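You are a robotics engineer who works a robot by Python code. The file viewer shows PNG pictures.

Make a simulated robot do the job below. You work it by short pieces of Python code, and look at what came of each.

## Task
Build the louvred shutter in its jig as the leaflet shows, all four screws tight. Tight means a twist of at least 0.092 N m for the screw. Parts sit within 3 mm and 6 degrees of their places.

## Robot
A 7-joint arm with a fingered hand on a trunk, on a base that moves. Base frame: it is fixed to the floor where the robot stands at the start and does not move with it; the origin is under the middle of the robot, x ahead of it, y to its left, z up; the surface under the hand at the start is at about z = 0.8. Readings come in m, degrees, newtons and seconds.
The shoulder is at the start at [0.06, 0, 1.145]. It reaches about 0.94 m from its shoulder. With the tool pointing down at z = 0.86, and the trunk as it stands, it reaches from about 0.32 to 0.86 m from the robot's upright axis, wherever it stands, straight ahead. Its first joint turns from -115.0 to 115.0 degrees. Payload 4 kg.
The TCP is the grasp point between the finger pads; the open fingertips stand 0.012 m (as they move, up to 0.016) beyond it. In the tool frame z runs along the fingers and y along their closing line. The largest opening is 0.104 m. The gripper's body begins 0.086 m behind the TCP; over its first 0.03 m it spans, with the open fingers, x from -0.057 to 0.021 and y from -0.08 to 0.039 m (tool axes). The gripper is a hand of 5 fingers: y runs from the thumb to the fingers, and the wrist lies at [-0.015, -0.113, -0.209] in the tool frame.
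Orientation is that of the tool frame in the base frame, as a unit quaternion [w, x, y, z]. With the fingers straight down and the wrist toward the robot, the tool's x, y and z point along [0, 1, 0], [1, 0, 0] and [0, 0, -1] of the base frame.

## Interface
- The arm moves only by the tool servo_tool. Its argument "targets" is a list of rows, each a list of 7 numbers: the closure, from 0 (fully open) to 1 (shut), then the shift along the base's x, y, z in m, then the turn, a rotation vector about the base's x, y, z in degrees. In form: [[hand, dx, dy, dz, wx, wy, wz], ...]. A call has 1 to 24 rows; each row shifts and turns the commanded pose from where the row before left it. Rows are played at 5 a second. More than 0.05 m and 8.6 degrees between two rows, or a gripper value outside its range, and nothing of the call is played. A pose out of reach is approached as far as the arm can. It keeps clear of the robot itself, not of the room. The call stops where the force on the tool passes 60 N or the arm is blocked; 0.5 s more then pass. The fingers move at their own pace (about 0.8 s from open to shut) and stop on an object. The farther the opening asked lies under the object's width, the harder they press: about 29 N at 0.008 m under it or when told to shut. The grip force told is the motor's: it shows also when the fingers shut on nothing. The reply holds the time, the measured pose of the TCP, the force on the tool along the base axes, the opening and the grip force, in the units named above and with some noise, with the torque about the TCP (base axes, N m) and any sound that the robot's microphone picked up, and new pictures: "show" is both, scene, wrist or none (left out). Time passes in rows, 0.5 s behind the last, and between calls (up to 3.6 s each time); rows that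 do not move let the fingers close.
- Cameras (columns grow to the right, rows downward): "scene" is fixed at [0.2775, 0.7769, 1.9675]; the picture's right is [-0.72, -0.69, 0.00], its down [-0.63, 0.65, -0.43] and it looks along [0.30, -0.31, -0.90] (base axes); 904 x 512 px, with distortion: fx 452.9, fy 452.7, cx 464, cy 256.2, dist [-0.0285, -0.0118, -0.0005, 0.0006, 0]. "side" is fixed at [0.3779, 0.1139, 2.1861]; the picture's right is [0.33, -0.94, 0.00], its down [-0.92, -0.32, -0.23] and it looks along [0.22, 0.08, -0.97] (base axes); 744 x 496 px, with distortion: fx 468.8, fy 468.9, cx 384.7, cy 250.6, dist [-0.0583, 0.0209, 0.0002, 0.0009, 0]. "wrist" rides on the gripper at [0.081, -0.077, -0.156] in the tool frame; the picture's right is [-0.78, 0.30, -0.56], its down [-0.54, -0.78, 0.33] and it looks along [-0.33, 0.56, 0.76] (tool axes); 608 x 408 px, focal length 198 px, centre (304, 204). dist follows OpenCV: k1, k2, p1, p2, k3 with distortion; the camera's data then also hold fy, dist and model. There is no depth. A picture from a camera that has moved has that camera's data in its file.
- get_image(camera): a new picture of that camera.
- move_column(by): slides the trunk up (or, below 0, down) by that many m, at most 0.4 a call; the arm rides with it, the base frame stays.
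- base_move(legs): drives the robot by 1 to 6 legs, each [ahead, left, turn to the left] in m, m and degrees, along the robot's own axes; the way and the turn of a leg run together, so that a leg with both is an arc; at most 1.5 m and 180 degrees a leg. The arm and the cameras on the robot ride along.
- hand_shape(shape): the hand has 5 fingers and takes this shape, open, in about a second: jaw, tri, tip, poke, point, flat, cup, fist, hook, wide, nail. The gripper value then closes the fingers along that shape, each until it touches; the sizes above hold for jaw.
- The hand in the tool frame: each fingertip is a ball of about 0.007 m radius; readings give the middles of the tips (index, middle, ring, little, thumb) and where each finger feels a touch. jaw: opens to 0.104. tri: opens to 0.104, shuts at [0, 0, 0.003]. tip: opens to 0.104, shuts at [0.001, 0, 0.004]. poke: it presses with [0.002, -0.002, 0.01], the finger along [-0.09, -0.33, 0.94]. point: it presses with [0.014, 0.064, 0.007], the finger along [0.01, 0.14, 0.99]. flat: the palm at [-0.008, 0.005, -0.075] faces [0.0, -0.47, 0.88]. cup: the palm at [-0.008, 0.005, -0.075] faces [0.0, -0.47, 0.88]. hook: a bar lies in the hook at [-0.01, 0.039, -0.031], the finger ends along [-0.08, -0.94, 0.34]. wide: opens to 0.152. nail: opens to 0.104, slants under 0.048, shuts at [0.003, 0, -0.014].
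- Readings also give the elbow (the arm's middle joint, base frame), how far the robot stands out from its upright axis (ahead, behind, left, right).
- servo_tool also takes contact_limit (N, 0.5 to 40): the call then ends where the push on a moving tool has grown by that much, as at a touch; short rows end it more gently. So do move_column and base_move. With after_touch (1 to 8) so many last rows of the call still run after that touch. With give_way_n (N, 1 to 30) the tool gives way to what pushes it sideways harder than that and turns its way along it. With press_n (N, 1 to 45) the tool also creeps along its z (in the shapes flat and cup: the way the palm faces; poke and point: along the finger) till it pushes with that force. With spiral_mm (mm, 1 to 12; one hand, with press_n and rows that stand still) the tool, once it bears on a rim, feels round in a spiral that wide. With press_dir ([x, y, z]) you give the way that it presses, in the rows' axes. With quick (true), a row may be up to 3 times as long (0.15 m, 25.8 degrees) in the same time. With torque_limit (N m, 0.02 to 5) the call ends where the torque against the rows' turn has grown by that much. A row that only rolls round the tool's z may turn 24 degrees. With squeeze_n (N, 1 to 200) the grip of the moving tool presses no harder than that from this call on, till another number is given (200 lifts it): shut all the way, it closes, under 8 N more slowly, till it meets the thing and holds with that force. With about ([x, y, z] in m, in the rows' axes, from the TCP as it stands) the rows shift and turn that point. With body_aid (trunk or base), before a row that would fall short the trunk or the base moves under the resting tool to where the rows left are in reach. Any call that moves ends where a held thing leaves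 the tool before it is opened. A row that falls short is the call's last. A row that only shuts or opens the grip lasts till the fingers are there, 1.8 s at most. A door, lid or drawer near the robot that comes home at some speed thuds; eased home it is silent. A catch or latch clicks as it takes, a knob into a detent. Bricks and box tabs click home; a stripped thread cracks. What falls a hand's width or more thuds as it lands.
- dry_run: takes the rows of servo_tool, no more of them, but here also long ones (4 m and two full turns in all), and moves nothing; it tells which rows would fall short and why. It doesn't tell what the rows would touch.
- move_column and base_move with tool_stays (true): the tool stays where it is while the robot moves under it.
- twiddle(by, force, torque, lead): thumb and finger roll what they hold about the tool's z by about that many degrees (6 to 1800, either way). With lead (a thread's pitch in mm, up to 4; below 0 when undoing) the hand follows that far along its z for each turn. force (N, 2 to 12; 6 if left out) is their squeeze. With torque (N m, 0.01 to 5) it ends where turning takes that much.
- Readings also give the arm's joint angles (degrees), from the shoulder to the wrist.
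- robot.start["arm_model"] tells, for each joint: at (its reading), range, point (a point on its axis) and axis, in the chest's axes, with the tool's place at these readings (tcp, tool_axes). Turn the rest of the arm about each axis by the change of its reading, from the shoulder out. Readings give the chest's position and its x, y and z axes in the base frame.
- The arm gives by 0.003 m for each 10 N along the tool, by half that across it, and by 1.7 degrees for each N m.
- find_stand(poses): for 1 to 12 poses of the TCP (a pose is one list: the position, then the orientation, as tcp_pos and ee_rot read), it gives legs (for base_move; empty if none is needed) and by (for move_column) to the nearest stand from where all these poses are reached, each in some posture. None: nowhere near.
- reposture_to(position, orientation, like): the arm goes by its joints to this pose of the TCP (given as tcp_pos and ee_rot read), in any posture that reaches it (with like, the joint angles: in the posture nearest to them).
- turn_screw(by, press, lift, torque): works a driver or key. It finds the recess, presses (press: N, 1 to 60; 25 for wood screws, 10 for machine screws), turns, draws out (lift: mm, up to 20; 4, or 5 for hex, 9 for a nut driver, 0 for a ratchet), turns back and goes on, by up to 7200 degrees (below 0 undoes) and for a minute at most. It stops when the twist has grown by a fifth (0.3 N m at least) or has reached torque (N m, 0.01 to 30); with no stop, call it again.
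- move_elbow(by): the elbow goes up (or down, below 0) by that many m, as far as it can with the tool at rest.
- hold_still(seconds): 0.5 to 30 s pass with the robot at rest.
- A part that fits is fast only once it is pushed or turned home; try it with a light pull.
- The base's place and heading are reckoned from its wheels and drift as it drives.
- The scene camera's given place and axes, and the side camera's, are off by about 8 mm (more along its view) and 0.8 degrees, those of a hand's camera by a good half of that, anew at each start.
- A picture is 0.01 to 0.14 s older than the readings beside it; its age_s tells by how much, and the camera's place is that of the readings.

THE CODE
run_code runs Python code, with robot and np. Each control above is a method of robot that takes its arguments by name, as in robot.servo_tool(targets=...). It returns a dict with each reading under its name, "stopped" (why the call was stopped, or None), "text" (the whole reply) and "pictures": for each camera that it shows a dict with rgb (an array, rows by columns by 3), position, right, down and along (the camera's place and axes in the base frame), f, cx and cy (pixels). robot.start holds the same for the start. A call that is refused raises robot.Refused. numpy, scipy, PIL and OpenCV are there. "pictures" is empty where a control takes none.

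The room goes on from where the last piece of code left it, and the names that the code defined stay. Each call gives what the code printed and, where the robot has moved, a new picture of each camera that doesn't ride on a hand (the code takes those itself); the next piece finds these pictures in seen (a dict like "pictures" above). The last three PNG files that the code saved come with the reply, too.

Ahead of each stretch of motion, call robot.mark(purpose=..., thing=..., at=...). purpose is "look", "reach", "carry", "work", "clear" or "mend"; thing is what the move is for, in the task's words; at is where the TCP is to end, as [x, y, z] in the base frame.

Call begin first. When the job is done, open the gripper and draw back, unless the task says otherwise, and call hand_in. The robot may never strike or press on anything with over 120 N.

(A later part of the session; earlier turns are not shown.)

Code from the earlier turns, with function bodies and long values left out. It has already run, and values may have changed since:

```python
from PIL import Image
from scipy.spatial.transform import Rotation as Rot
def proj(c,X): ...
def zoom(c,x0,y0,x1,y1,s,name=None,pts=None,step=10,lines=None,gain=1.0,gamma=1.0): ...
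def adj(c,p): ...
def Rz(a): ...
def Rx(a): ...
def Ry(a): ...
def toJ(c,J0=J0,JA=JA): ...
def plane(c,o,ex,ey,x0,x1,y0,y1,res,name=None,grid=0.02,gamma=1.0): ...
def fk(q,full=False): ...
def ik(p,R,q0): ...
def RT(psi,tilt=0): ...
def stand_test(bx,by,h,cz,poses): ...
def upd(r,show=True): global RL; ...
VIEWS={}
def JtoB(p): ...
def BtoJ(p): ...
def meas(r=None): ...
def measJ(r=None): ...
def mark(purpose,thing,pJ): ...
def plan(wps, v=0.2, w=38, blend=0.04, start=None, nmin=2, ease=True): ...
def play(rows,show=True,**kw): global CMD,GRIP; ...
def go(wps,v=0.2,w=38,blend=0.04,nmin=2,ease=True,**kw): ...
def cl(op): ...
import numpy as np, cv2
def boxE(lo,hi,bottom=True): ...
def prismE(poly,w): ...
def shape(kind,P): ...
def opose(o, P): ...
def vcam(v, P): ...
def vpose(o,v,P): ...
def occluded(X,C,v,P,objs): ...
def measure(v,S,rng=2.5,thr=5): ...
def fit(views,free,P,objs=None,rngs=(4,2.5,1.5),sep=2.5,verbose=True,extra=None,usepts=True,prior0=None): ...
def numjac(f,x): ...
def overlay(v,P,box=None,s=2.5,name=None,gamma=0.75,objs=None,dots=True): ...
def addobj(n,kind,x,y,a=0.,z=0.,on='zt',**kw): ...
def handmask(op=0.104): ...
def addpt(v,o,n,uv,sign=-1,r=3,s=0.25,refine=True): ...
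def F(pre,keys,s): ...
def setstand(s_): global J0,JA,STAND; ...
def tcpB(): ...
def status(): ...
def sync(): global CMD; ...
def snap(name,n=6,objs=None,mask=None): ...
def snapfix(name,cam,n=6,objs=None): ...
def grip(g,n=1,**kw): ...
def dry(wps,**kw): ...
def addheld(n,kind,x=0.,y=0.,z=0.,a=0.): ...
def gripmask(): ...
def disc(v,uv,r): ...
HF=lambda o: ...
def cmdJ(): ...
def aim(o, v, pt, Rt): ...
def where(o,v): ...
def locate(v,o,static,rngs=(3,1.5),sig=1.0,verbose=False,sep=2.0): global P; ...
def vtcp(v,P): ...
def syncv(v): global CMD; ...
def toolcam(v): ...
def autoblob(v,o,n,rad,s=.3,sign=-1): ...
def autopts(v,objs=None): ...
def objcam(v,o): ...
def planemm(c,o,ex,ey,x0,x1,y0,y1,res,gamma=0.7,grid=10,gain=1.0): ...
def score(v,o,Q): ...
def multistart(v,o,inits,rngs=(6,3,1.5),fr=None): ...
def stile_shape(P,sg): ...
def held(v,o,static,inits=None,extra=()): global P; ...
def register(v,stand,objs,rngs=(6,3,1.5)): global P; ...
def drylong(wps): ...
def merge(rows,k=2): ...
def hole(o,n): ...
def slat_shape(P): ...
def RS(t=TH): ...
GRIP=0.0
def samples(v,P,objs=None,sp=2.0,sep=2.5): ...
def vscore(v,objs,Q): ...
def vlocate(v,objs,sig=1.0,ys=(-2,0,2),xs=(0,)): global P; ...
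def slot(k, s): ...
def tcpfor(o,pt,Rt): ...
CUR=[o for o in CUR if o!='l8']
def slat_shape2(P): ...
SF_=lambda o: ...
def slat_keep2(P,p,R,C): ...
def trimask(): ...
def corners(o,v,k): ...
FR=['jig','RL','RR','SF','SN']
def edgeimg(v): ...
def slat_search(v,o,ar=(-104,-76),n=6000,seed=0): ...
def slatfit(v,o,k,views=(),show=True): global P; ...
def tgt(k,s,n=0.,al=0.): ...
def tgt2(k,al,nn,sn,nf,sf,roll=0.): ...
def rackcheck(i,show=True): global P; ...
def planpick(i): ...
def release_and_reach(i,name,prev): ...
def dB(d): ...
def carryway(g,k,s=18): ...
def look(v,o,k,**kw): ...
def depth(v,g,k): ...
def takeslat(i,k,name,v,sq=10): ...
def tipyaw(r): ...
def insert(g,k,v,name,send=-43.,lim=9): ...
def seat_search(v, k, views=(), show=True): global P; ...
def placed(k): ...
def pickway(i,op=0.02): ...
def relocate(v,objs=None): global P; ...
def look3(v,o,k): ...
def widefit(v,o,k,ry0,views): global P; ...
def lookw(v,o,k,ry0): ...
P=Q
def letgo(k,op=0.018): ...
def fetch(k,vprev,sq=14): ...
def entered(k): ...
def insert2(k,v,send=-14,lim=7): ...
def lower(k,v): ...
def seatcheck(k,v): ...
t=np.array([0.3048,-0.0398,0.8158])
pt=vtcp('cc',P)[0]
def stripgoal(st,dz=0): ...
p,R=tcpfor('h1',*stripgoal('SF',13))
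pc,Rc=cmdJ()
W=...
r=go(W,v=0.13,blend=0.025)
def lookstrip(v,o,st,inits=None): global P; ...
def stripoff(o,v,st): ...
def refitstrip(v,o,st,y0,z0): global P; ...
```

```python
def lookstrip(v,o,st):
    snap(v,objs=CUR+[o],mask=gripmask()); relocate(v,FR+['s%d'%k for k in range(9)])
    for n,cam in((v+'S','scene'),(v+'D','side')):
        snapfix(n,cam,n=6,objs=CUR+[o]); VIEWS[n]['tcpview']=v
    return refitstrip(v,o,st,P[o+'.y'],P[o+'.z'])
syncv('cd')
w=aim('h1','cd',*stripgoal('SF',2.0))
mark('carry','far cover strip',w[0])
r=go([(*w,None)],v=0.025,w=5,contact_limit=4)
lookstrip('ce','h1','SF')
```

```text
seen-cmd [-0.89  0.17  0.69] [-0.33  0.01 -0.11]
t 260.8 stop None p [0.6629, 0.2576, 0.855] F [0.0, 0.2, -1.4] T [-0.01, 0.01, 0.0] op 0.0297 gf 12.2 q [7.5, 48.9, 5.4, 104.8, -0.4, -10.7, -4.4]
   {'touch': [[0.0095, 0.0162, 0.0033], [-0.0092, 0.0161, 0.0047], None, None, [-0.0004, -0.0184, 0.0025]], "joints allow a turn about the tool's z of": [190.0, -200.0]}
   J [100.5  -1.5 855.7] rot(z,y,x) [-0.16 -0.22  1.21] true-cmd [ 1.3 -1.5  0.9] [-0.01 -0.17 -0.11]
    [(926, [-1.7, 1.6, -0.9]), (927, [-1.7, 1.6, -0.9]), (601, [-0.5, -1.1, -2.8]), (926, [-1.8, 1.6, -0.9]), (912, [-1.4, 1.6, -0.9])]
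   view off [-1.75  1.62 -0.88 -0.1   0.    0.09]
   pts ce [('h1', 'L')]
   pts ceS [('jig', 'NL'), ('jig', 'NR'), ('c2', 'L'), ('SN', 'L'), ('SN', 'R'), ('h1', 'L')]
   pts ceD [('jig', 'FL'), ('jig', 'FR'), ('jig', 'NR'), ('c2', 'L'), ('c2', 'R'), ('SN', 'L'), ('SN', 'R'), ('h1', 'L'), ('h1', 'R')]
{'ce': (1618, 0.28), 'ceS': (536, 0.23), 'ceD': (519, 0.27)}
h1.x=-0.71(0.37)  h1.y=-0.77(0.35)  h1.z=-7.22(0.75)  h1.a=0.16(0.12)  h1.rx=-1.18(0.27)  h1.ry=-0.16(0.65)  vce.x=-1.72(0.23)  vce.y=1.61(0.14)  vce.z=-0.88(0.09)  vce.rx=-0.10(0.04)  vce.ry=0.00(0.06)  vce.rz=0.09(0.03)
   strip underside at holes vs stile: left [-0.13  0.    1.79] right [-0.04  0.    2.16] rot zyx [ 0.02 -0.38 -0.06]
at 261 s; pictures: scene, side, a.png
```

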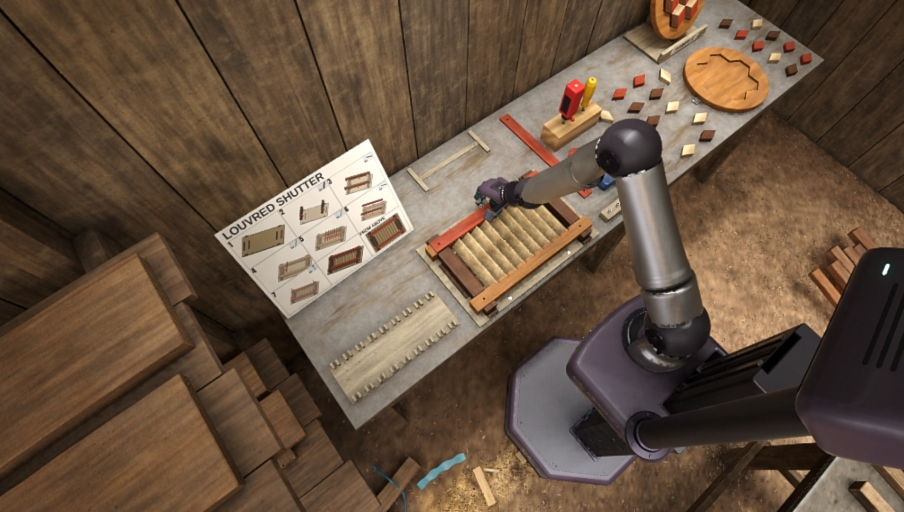

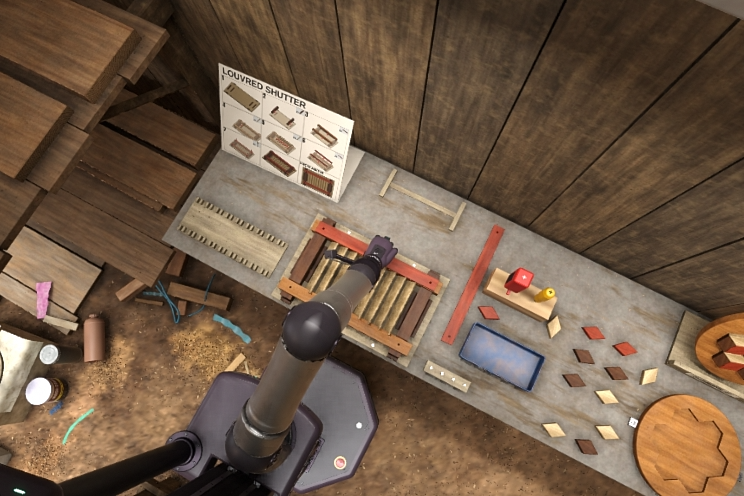

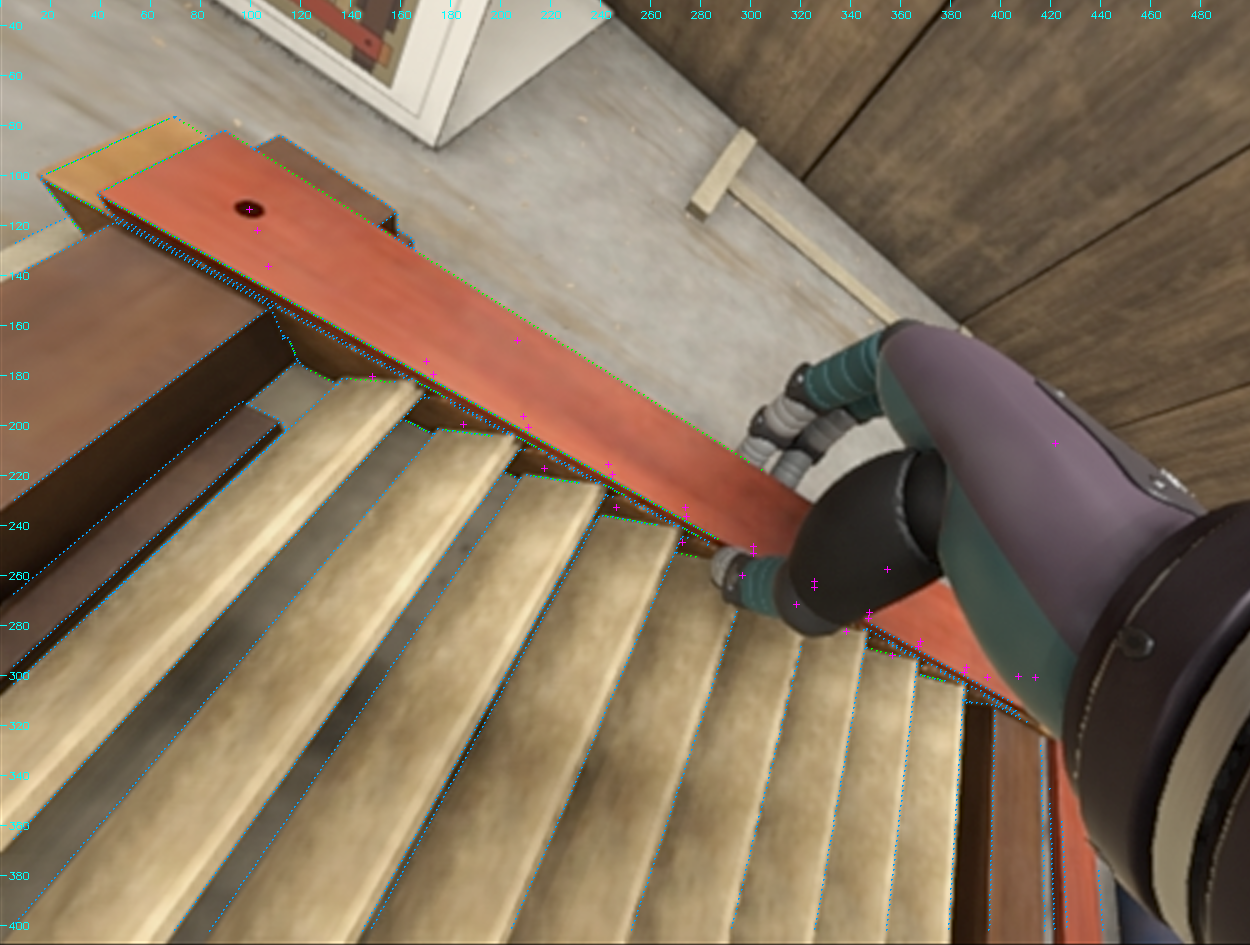

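```python
pc,Rc=cmdJ()
mark('carry','far cover strip',pc-[0,0,0.0026])
r=go([(pc-[0,0,0.0028],Rc,None)],v=0.008,ease=False,contact_limit=4)
lookstrip('cf','h1','SF')
```

```text
t 261.4 stop None p [0.6622, 0.2587, 0.8544] F [0.1, 0.0, 1.5] T [0.0, 0.0, 0.03] op 0.0297 gf 12.1 q [7.5, 49.1, 5.5, 104.8, -0.4, -10.9, -4.4]
   {'touch': [[0.0083, 0.0162, 0.0046], [-0.0085, 0.0158, 0.0045], None, None, [0.0003, -0.0199, 0.0048]], "joints allow a turn about the tool's z of": [190.0, -200.0]}
   J [100.9  -0.4 854.7] rot(z,y,x) [-0.13 -0.24  1.27] true-cmd [ 1.7 -0.4  2.7] [ 0.05 -0.2  -0.09]
    [(913, [-1.9, 0.3, -1.0]), (912, [-2.0, 0.3, -1.0]), (915, [-1.9, 0.3, -1.0]), (912, [-1.9, 0.3, -1.0]), (847, [-1.2, 0.2, -1.0])]
   view off [-1.89  0.34 -1.01 -0.07 -0.03  0.09]
   pts cf [('h1', 'L')]
   pts cfS [('jig', 'NL'), ('jig', 'NR'), ('c2', 'L'), ('c2', 'R'), ('SN', 'L'), ('SN', 'R'), ('h1', 'L')]
   pts cfD [('jig', 'FL'), ('jig', 'FR'), ('jig', 'NR'), ('c2', 'L'), ('c2', 'R'), ('SN', 'L'), ('SN', 'R'), ('h1', 'L'), ('h1', 'R')]
{'cf': (1623, 0.29), 'cfS': (538, 0.22), 'cfD': (526, 0.27)}
h1.x=-0.71(0.36)  h1.y=-0.77(0.34)  h1.z=-7.27(0.73)  h1.a=0.13(0.11)  h1.rx=-0.98(0.26)  h1.ry=-0.32(0.65)  vcf.x=-1.87(0.24)  vcf.y=0.33(0.14)  vcf.z=-1.00(0.09)  vcf.rx=-0.07(0.03)  vcf.ry=-0.03(0.06)  vcf.rz=0.09(0.03)
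   strip underside at holes vs stile: left [ 0.21 -0.08  1.43] right [ 0.24 -0.07  0.09] rot zyx [ 0.01 -0.59  0.22]
at 261 s; pictures: scene, side, a.png
```

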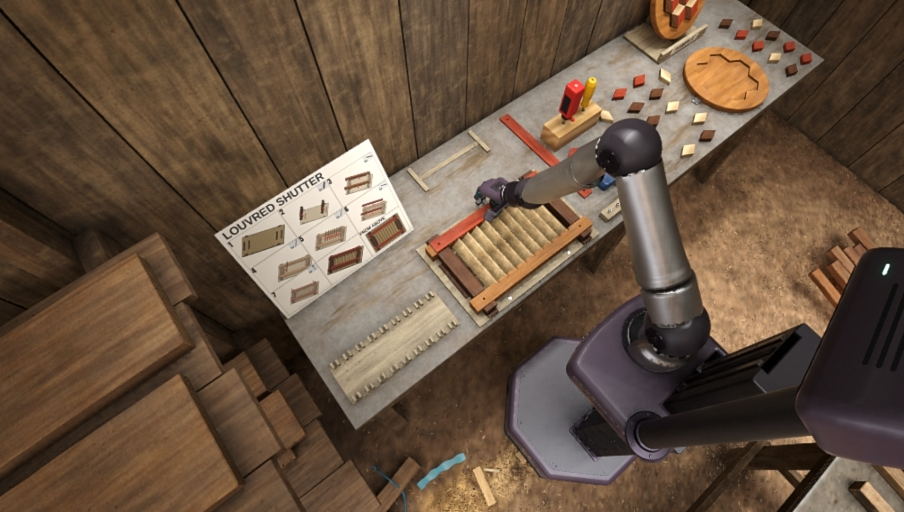

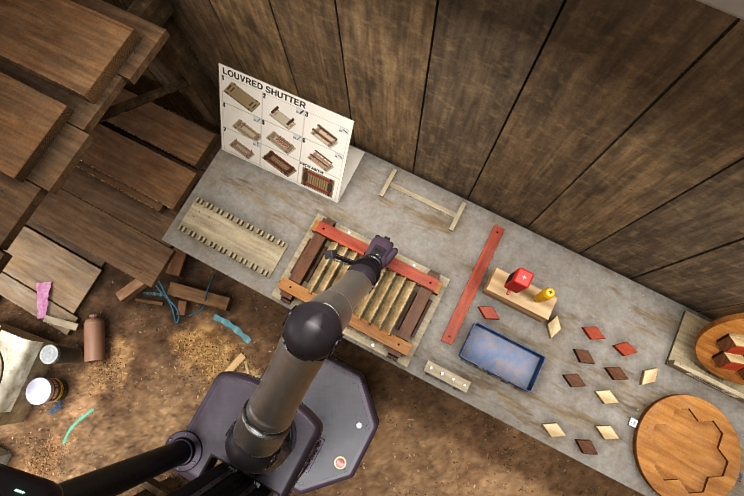

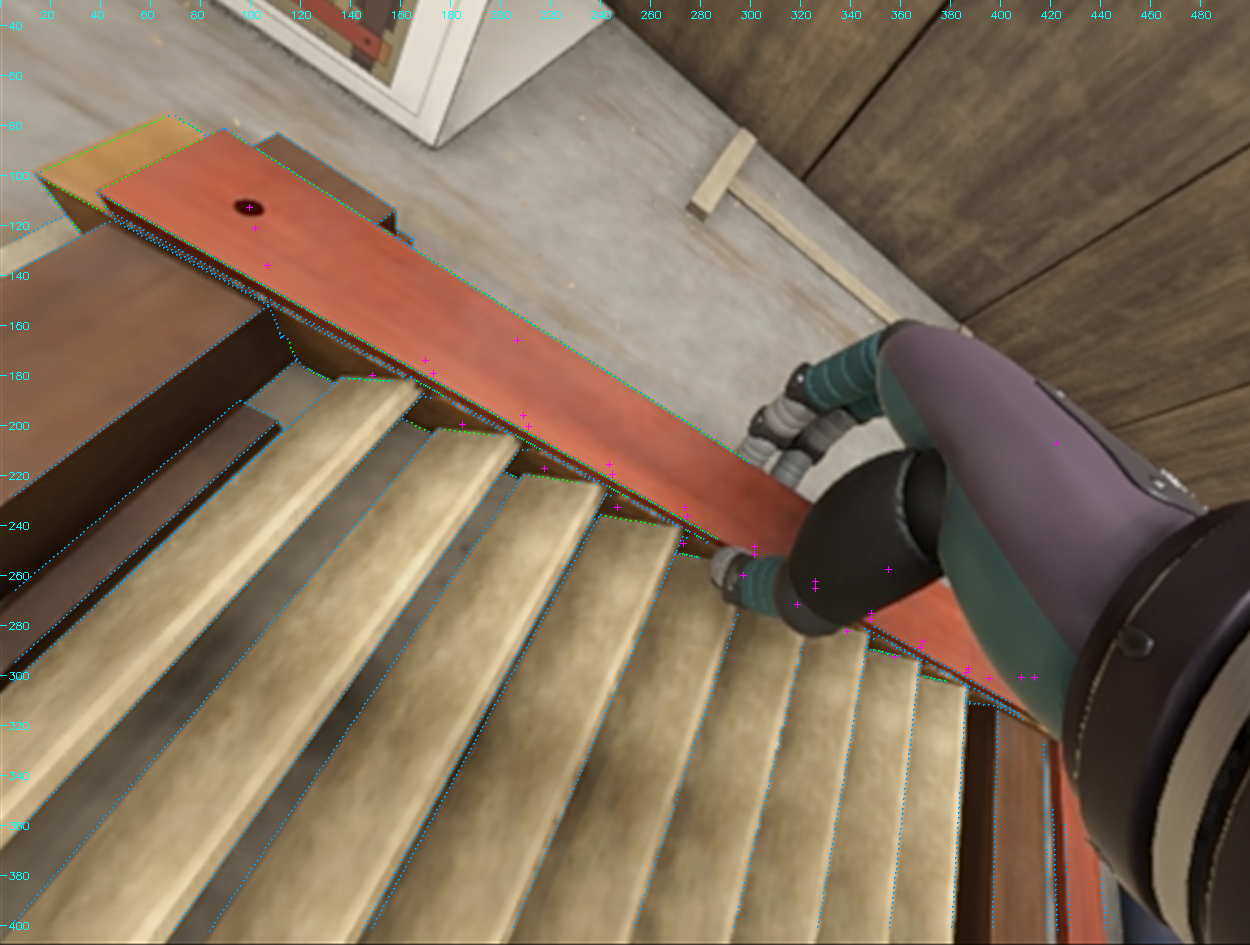

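```python
mark('clear','far cover strip',cmdJ()[0])
r=play([[cl(0.040),0,0,0,0,0,0],[cl(0.052),0,0,0,0,0,0]])
SLS=['s%d'%k for k in range(9)]
def laid(v,o,st,new=True):
    global P
    if new:
        p,R=stripgoal(st); addobj(o,'strip',p[0],p[1],a=P[st+'.a'],z=p[2]-P['zt'])
        if o not in CUR: CUR.append(o)
    snap(v,objs=CUR,mask=handmask()|gripmask()); relocate(v,FR+SLS)
    for n,cam in((v+'S','scene'),(v+'D','side')): snapfix(n,cam,n=8,objs=CUR)
    fr={o+'.x':2,o+'.y':2,o+'.a':1}
    P=fit([v],fr,P,objs=[o],rngs=(3,1.5),sep=2.0,verbose=False)
    for w in(v,v+'S',v+'D'): VIEWS[w]['pts']={}; autopts(w)
    fv={**F('v'+v,'x y z',1.0),**F('v'+v,'rx ry rz',.08)}
    P=fit([v,v+'S',v+'D'],{**fr,o+'.z':0.3,**fv},P,objs=[o]+FR+SLS,rngs=(1.5,1.2),sep=2.0,prior0={k:0 for k in fv},verbose=True)
    print('   holes off',[np.round(hole(o,n)-hole(st,n),2) for n in 'LR'])
    overlay(v,P,(0,30,500,408),2.5,'a.png',objs=[o,st])
laid('cg','k1','SF')
```

```text
t 263.2 stop None p [0.6628, 0.2581, 0.8519] F [-0.3, 1.6, 0.3] T [0.05, 0.03, -0.08] op 0.0554 gf 0.0 q [7.5, 49.3, 5.4, 104.6, -0.3, -10.8, -4.3]
   {'mean force': [0.51, 1.07, 1.39], 'touch': [None, None, None, None, [-0.0051, -0.042, 0.0112]], "joints allow a turn about the tool's z of": [190.0, -200.0]}
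   J [101.5  -1.9 853.7] rot(z,y,x) [-0.23 -0.09  1.21] true-cmd [ 2.3 -2.   1.8] [-0.01 -0.04 -0.18]
    [(880, [-2.2, 1.9, -1.7]), (880, [-2.2, 1.9, -1.7]), (512, [-0.8, -0.5, -3.6]), (878, [-2.2, 1.9, -1.7]), (862, [-1.9, 1.8, -1.7])]
   view off [-2.16  1.85 -1.71  0.02 -0.04  0.1 ]
{'cg': (1553, 0.39), 'cgS': (542, 0.22), 'cgD': (518, 0.26)}
k1.x=98.70(0.22)  k1.y=0.01(0.22)  k1.a=-0.06(0.07)  k1.z=46.71(0.26)  vcg.x=-2.03(0.23)  vcg.y=1.93(0.14)  vcg.z=-1.70(0.09)  vcg.rx=-0.00(0.03)  vcg.ry=-0.02(0.06)  vcg.rz=0.11(0.03)
   holes off [array([0.83, 0.68, 7.14]), array([0.  , 0.68, 7.14])]
at 263 s; pictures: scene, side, a.png
```

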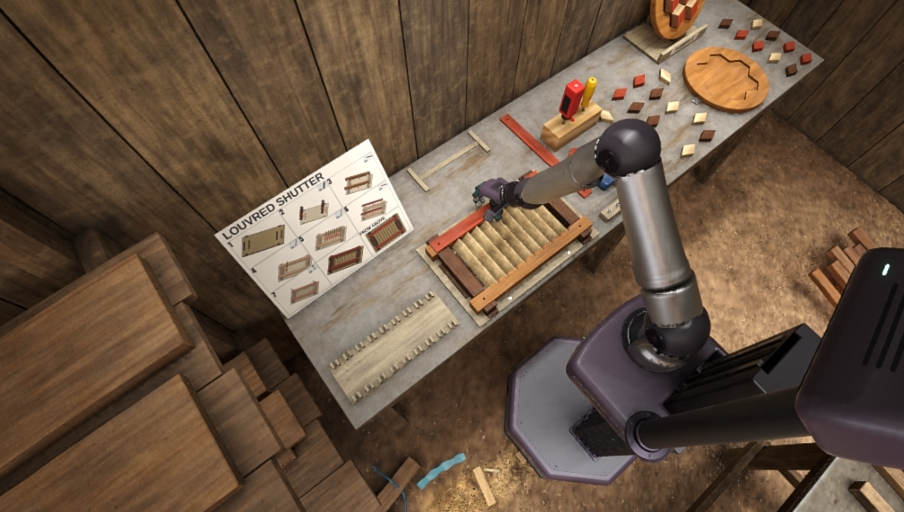

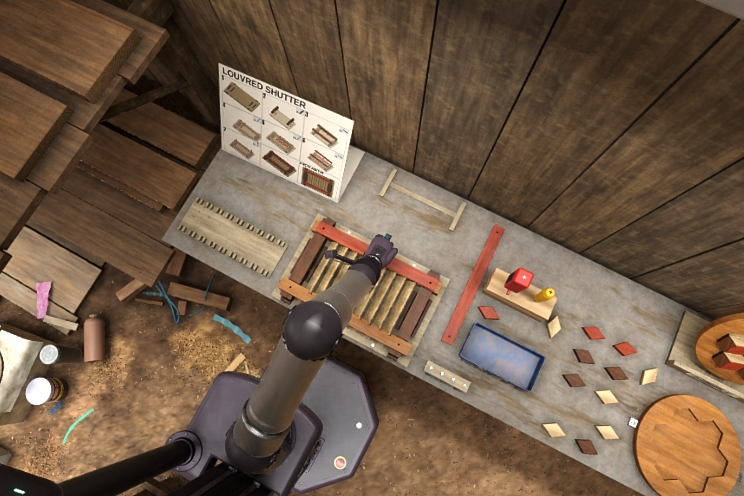

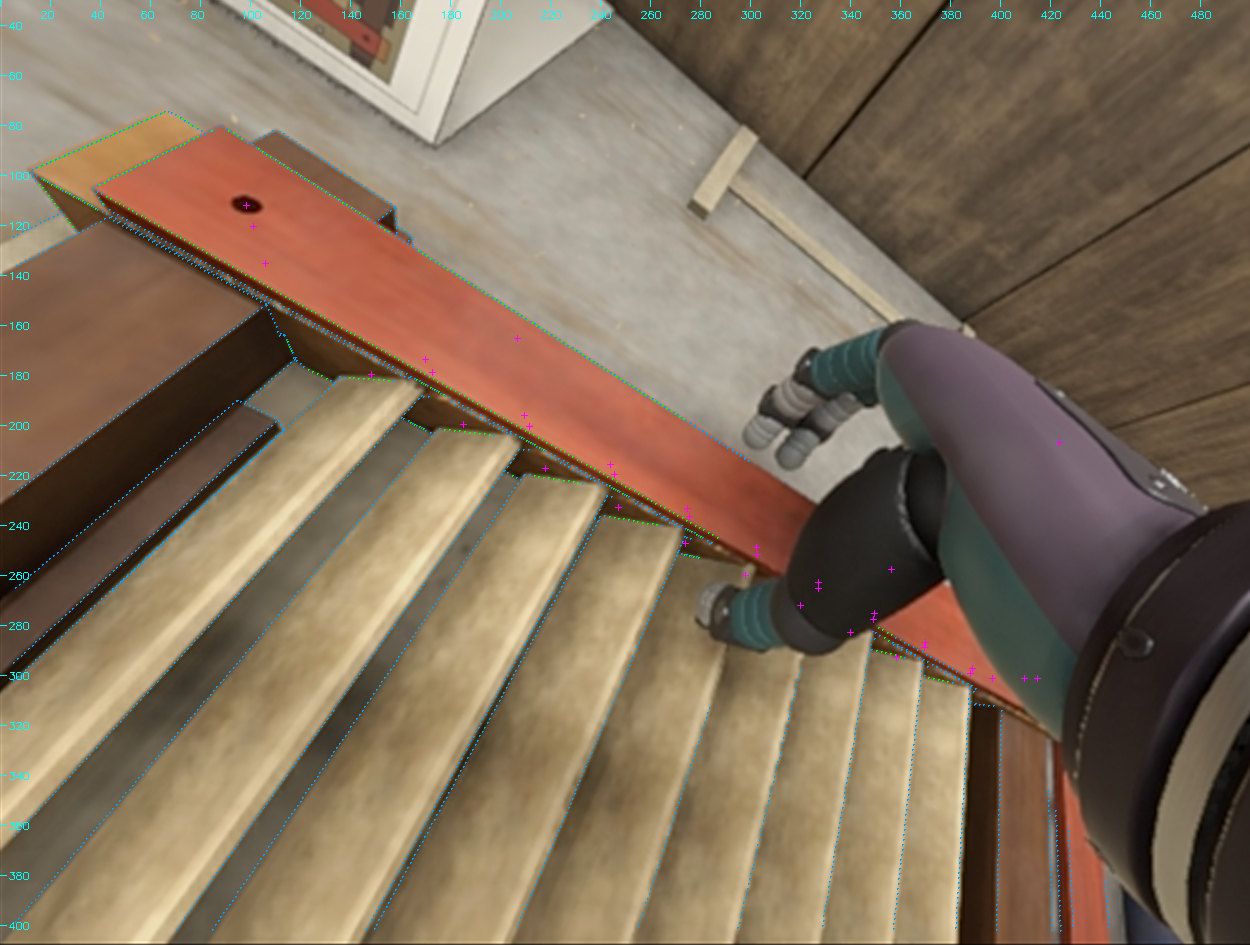

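```python
v='cg'
fr={**F('v'+v,'x y z',1.0),**F('v'+v,'rx ry rz',.08)}; pri={k:0 for k in fr}
for o in('SF','k1','RL'): fr.update({o+'.x':.5,o+'.y':1.0,o+'.a':.2,o+'.z':.3})
Q=fit([v,v+'S',v+'D'],fr,P,objs=['k1']+FR,rngs=(2,1.5,1.2),sep=2.0,prior0=pri,verbose=True)
ims=[]
h=hole('k1','L'); ims.append(planemm(vcam('cg',P),h,np.array([0,-1.,0]),np.array([1.,0,0]),-12,12,-12,12,0.05,grid=2))
h=hole('SN','R'); ims.append(planemm(vcam('v5',P),h,np.array([0,-1.,0]),np.array([1.,0,0]),-12,12,-12,12,0.05,grid=2))
Image.fromarray(np.hstack(ims)).save('a.png')
for v in('m','n','x','w'):
    if v in VIEWS:
        c=vcam(v,P); print(v,np.round(c['position']),np.round(proj(c,np.array([[-112,-288,830.],[-112,-393,830]]))))
```

```text
{'cg': (780, 0.23), 'cgS': (354, 0.21), 'cgD': (271, 0.18)}
vcg.x=-1.55(0.28)  vcg.y=1.77(0.25)  vcg.z=-1.43(0.18)  vcg.rx=-0.00(0.05)  vcg.ry=0.04(0.07)  vcg.rz=0.07(0.05)  SF.x=98.24(0.20)  SF.y=0.08(0.24)  SF.a=-0.14(0.07)  SF.z=0.54(0.26)  k1.x=98.88(0.21)  k1.y=-0.26(0.23)  k1.a=-0.11(0.07)  k1.z=47.00(0.26)  RL.x=0.62(0.24)  RL.y=175.52(0.16)  RL.a=89.86(0.10)  RL.z=0.14(0.24)
m [ -75. -261. 1013.] [[  63.  311.]
 [-328.  720.]]
n [ -77. -263.  992.] [[  44.  312.]
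 [-568.  921.]]
x [  47. -384. 1225.] [[-62. 428.]
 [ 70. 443.]]
w [  16.   36. 1225.] [[303. 441.]
 [347. 448.]]
at 263 s; pictures: a.png
```

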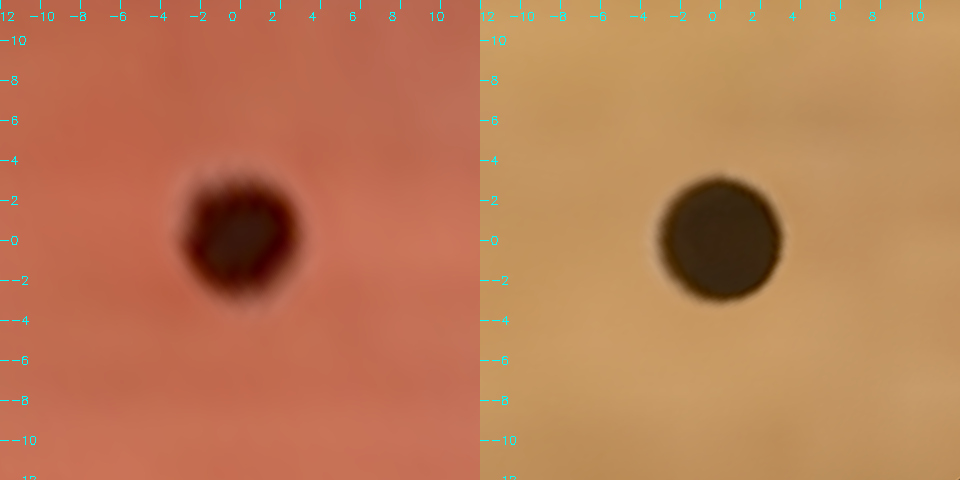

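```python
for k in('SF.x','SF.y','SF.a','SF.z','k1.x','k1.y','k1.a','k1.z')+tuple('vcg.'+a for a in 'x y z rx ry rz'.split()): P[k]=Q[k]
for k in range(9): placed(k)
ims=[]
for v in('cgS','cgD','x'):
    ims.append(planemm(vcam(v,P),np.array([0,0,804.]),np.array([0,-1.,0]),np.array([1.,0,0]),230,430,-60,260,0.4,grid=20))
Image.fromarray(np.hstack(ims)).save('a.png')
```

```text
at 263 s; pictures: a.png
```

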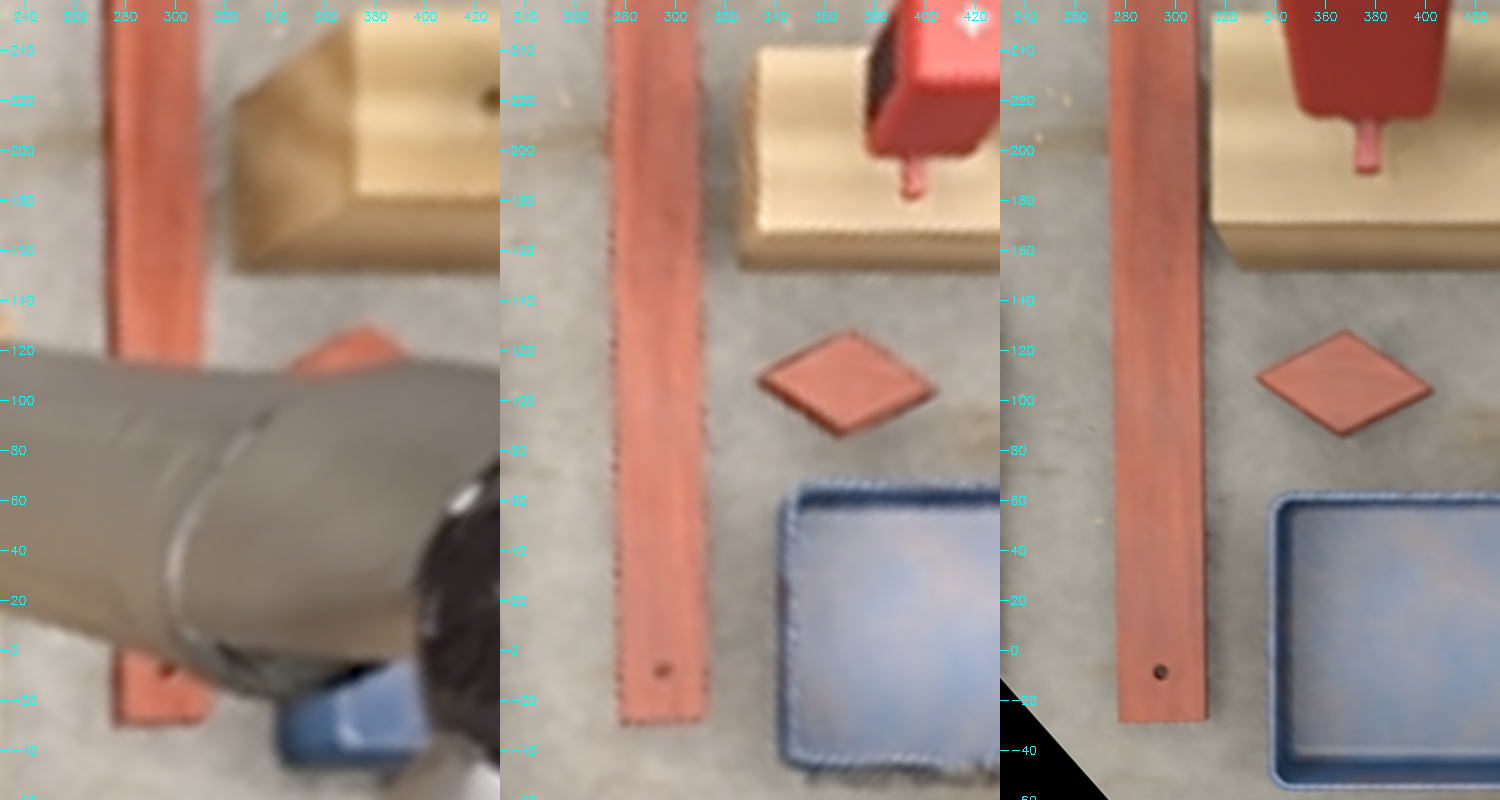

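```python
syncv('cg')
pc,Rc=cmdJ(); A2=P['c2.a']
c2p=lambda x: np.array([x,P['c2.y']+(x-P['c2.x'])*np.tan(np.radians(A2+90))])
t=c2p(124.)/1000; print(t)
W=[(pc+[0,0,0.048],Rc,None),(np.array([t[0]-0.004,t[1]+0.004,0.9]),RT(A2),cl(0.047)),(np.array([t[0]-0.002,t[1]+0.001,0.828]),RT(A2),None)]
dry(W,v=0.18,blend=0.025)
mark('reach','near cover strip',W[-1][0])
r=go(W,v=0.18,blend=0.025,contact_limit=None) if False else go(W,v=0.18,blend=0.025)
print(r['fingertips'])
snap('da',objs=CUR,mask=handmask()|gripmask()); vlocate('da',['c2','std'],xs=(-1.5,1.5))
print(vtcp('da',P)[0])
overlay('da',P,(0,0,608,408),2,'a.png',objs=['c2','std'])
```

```text
seen-cmd [ 0.74 -0.09  0.28] [-0.01  0.   -0.11]
[ 0.124      -0.29279356]
17 every row is in reach
fingertips at the last pose, as now bent (base frame): [[0.652, -0.068, 0.824], [0.634, -0.066, 0.824], [0.623, -0.025, 0.885], [0.612, -0.022, 0.891], [0.652, 0.004, 0.825]]
t 267.2 stop None p [0.6476, -0.0336, 0.8278] F [0.4, 0.6, -0.4] T [0.02, 0.0, -0.01] op 0.0476 gf 0.1 q [-10.6, 82.5, -58.2, 68.7, 34.2, 38.8, 61.1]
   {"joints allow a turn about the tool's z of": [60.0, -170.0]}
   J [ 123.1 -291.6  828.5] rot(z,y,x) [-89.11  -0.08   0.26] true-cmd [1.1 0.2 0.5] [ 0.26 -0.08  0.08]
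[[0.0081, 0.0315, 0.0044], [-0.009, 0.0309, 0.0034], [-0.025, -0.0072, -0.055], [-0.0357, -0.0076, -0.0617], [-0.0003, -0.0322, 0.003]]
   view off [ 2.45 -0.07 -0.98  0.01 -0.02  0.1 ] 471
[ 125.7592137  -291.81084263  827.5184243 ]
at 267 s; pictures: scene, side, a.png
```

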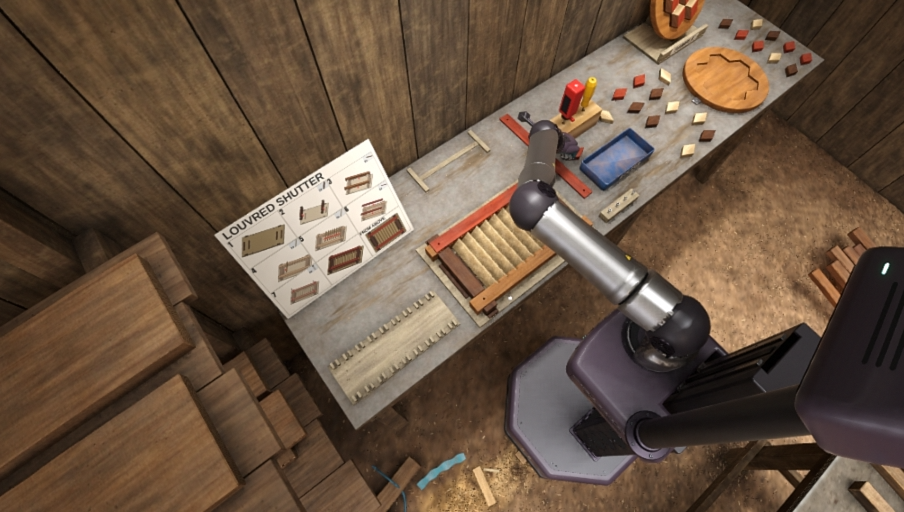

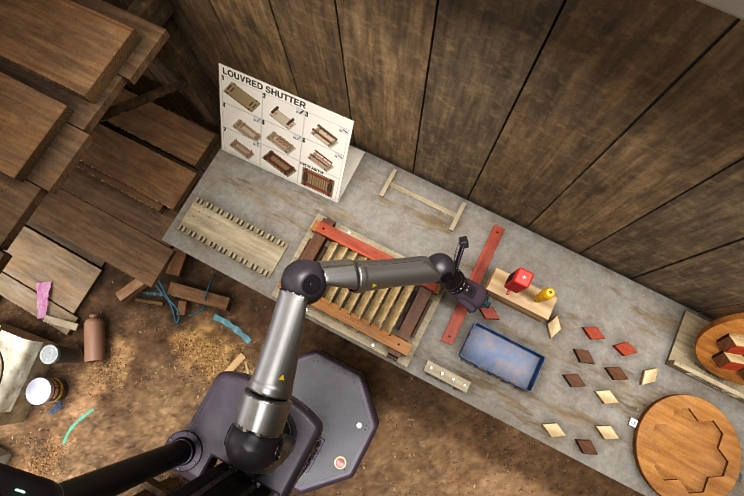

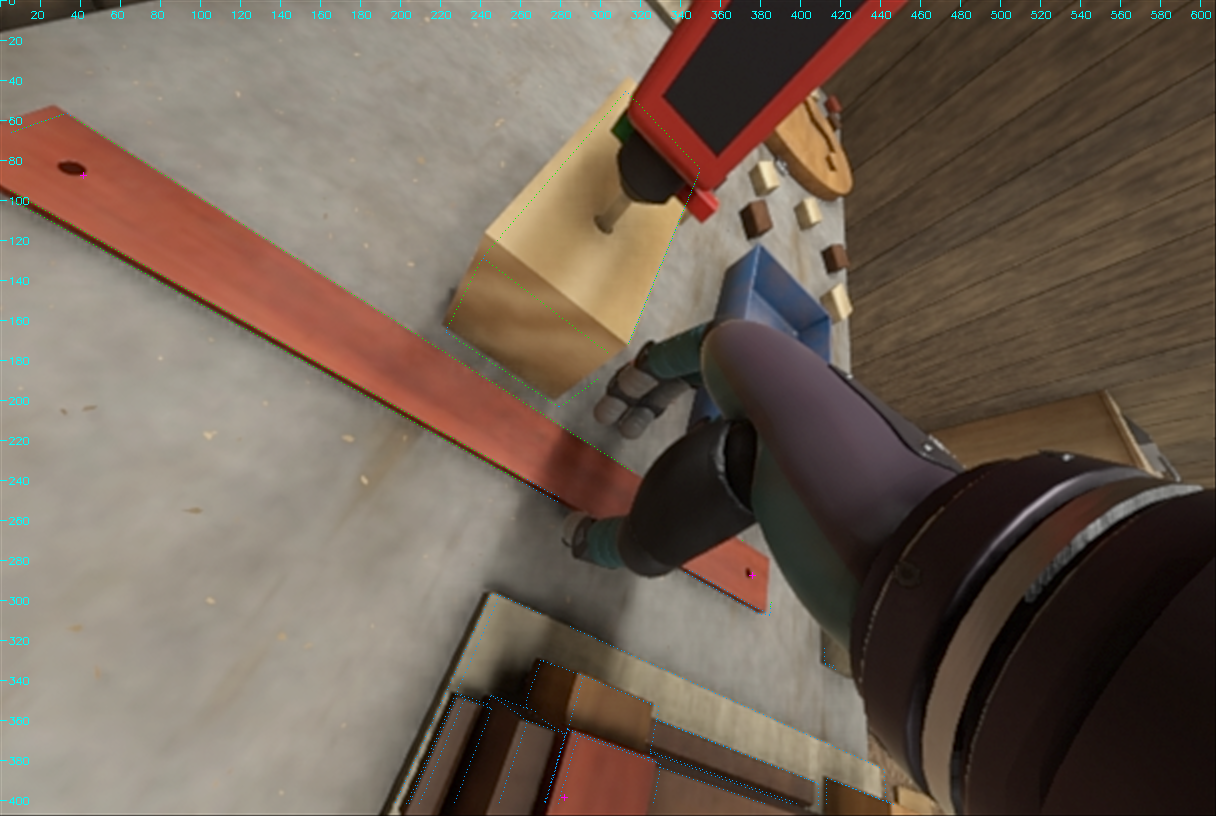

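```python
VIEWS['da']['objs']=[o for o in CUR if o!='std']
relocate('da',FR+['c2','k1']); print(vtcp('da',P)[0])
overlay('da',P,(0,0,608,408),2,'a.png',objs=['c2','jig','SF','k1'])
snap('da2',n=12,objs=CUR,mask=handmask()); 
for a in 'x y z rx ry rz'.split(): P['vda2.'+a]=P['vda.'+a]
zoom(VIEWS['da2'],280,0,460,140,7,'b.png',gamma=0.6);
```

```text
[(663, [0.2, -0.2, -1.4]), (323, [0.2, 0.5, -1.4]), (663, [0.2, -0.3, -1.4]), (659, [-1.0, -0.2, -1.0]), (663, [0.2, -0.2, -1.4])]
   view off [ 0.16 -0.25 -1.38 -0.01  0.17  0.06]
[ 122.89945012 -292.00646344  827.40772681]
at 267 s; pictures: a.png, b.png
```

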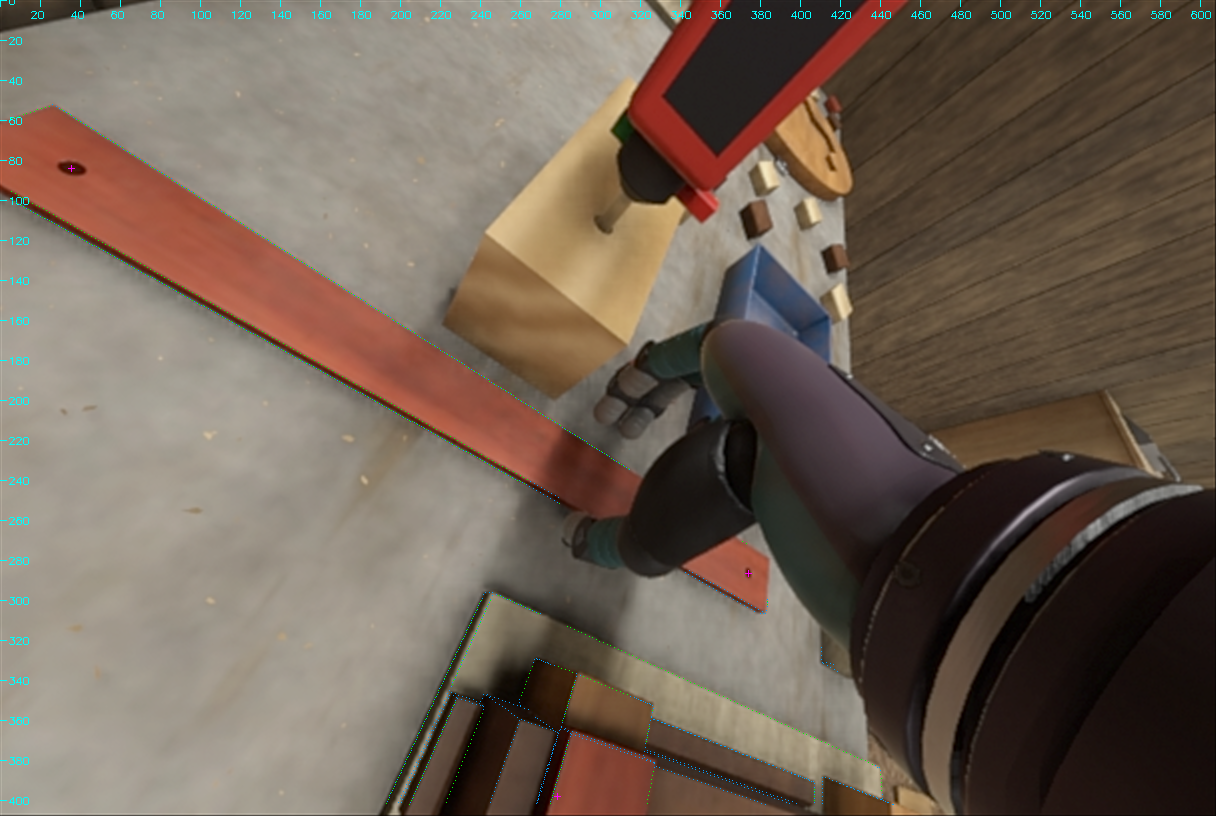

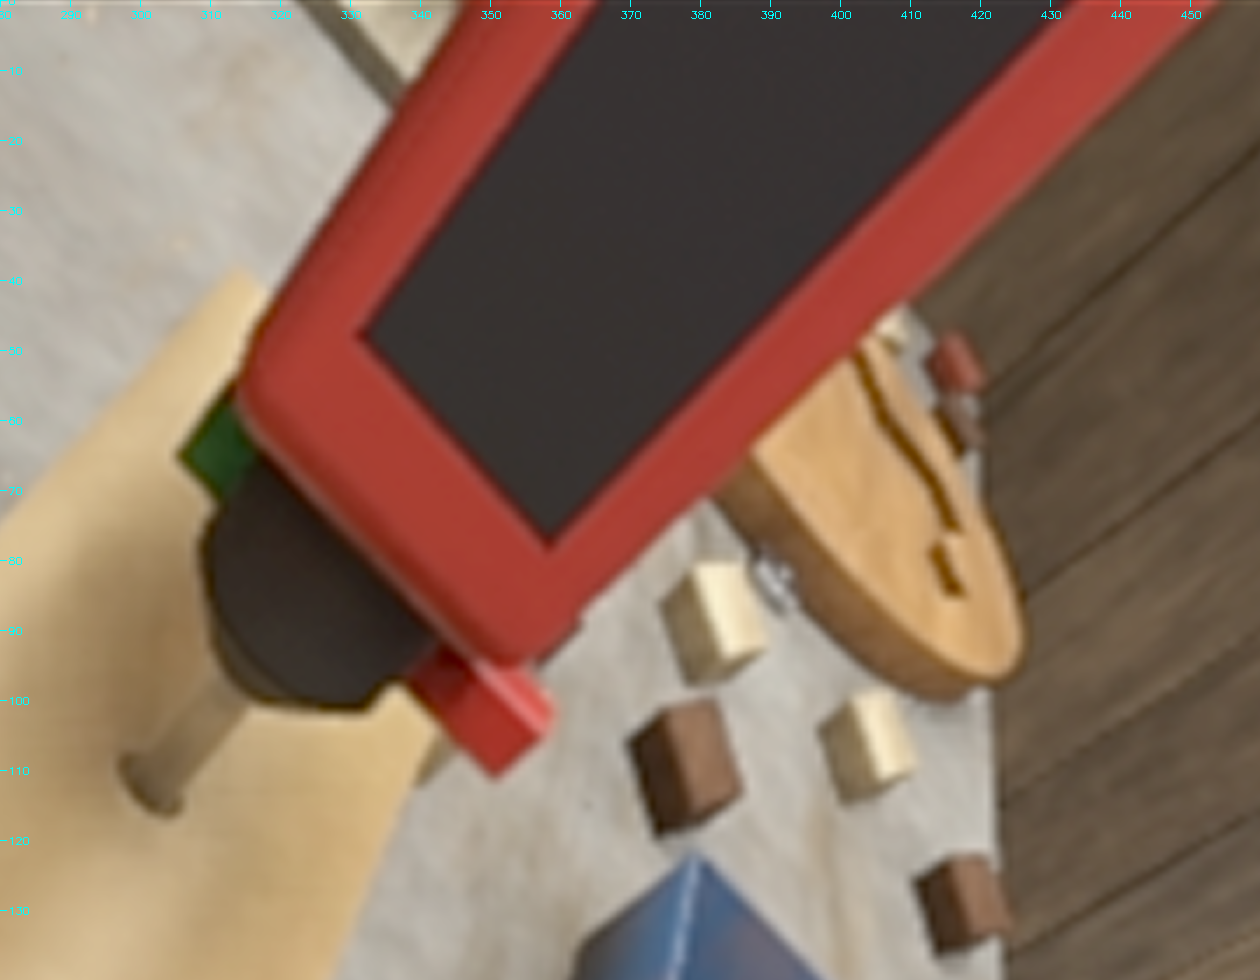

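```python
syncv('da')
t=np.array([0.127,c2p(127.)[1]/1000-0.0003,0.815])
mark('reach','near cover strip',[t[0],t[1],0.809])
rows=plan([(t,RT(A2),None)],v=0.025,ease=False)+[[GRIP,0,0,-0.002,0,0,0]]*5
r=play(rows,contact_limit=2.5); print(r['fingertips'])
snap('db',objs=[o for o in CUR if o!='std'],mask=handmask()|gripmask()); relocate('db',FR+['c2','k1']); print(vtcp('db',P)[0])
zoom(VIEWS['db'],240,160,380,300,7,'a.png',gamma=0.6);
```

```text
seen-cmd [ 0.9  -0.21 -0.59] [0.25 0.09 0.14]
t 269.2 stop stopped in row 8: the force on the tool changed by as much as was asked; the commanded pose now lies on the row's line, as far along as the tool got p [0.6515, -0.0348, 0.8111] F [-0.1, -0.3, -0.6] T [0.0, 0.02, -0.05] op 0.0476 gf 0.1 q [-9.9, 84.6, -57.9, 66.9, 34.3, 38.1, 62.6]
   {"joints allow a turn about the tool's z of": [60.0, -170.0], 'stopped in row 8': "the force on the tool changed by as much as was asked; the commanded pose now lies on the row's line, as far along as the tool got"}
   J [ 128.1 -293.7  812.2] rot(z,y,x) [-89.1   -0.38  -0.08] true-cmd [ 0.2 -1.   1.1] [ 0.01  0.09 -0.01]
[[0.0089, 0.03, 0.0042], [-0.009, 0.0309, 0.0034], [-0.025, -0.0072, -0.055], [-0.0357, -0.0076, -0.0617], [-0.0003, -0.0322, 0.003]]
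    [(629, [-0.9, 0.7, -1.2]), (629, [-0.9, 0.7, -1.2]), (629, [-0.9, 0.7, -1.2]), (642, [-1.8, 0.8, -0.8]), (629, [-0.9, 0.7, -1.2])]
   view off [-1.81  0.76 -0.76  0.04 -0.    0.14]
[ 126.53460512 -292.98932184  811.36347651]
at 269 s; pictures: scene, side, a.png
```

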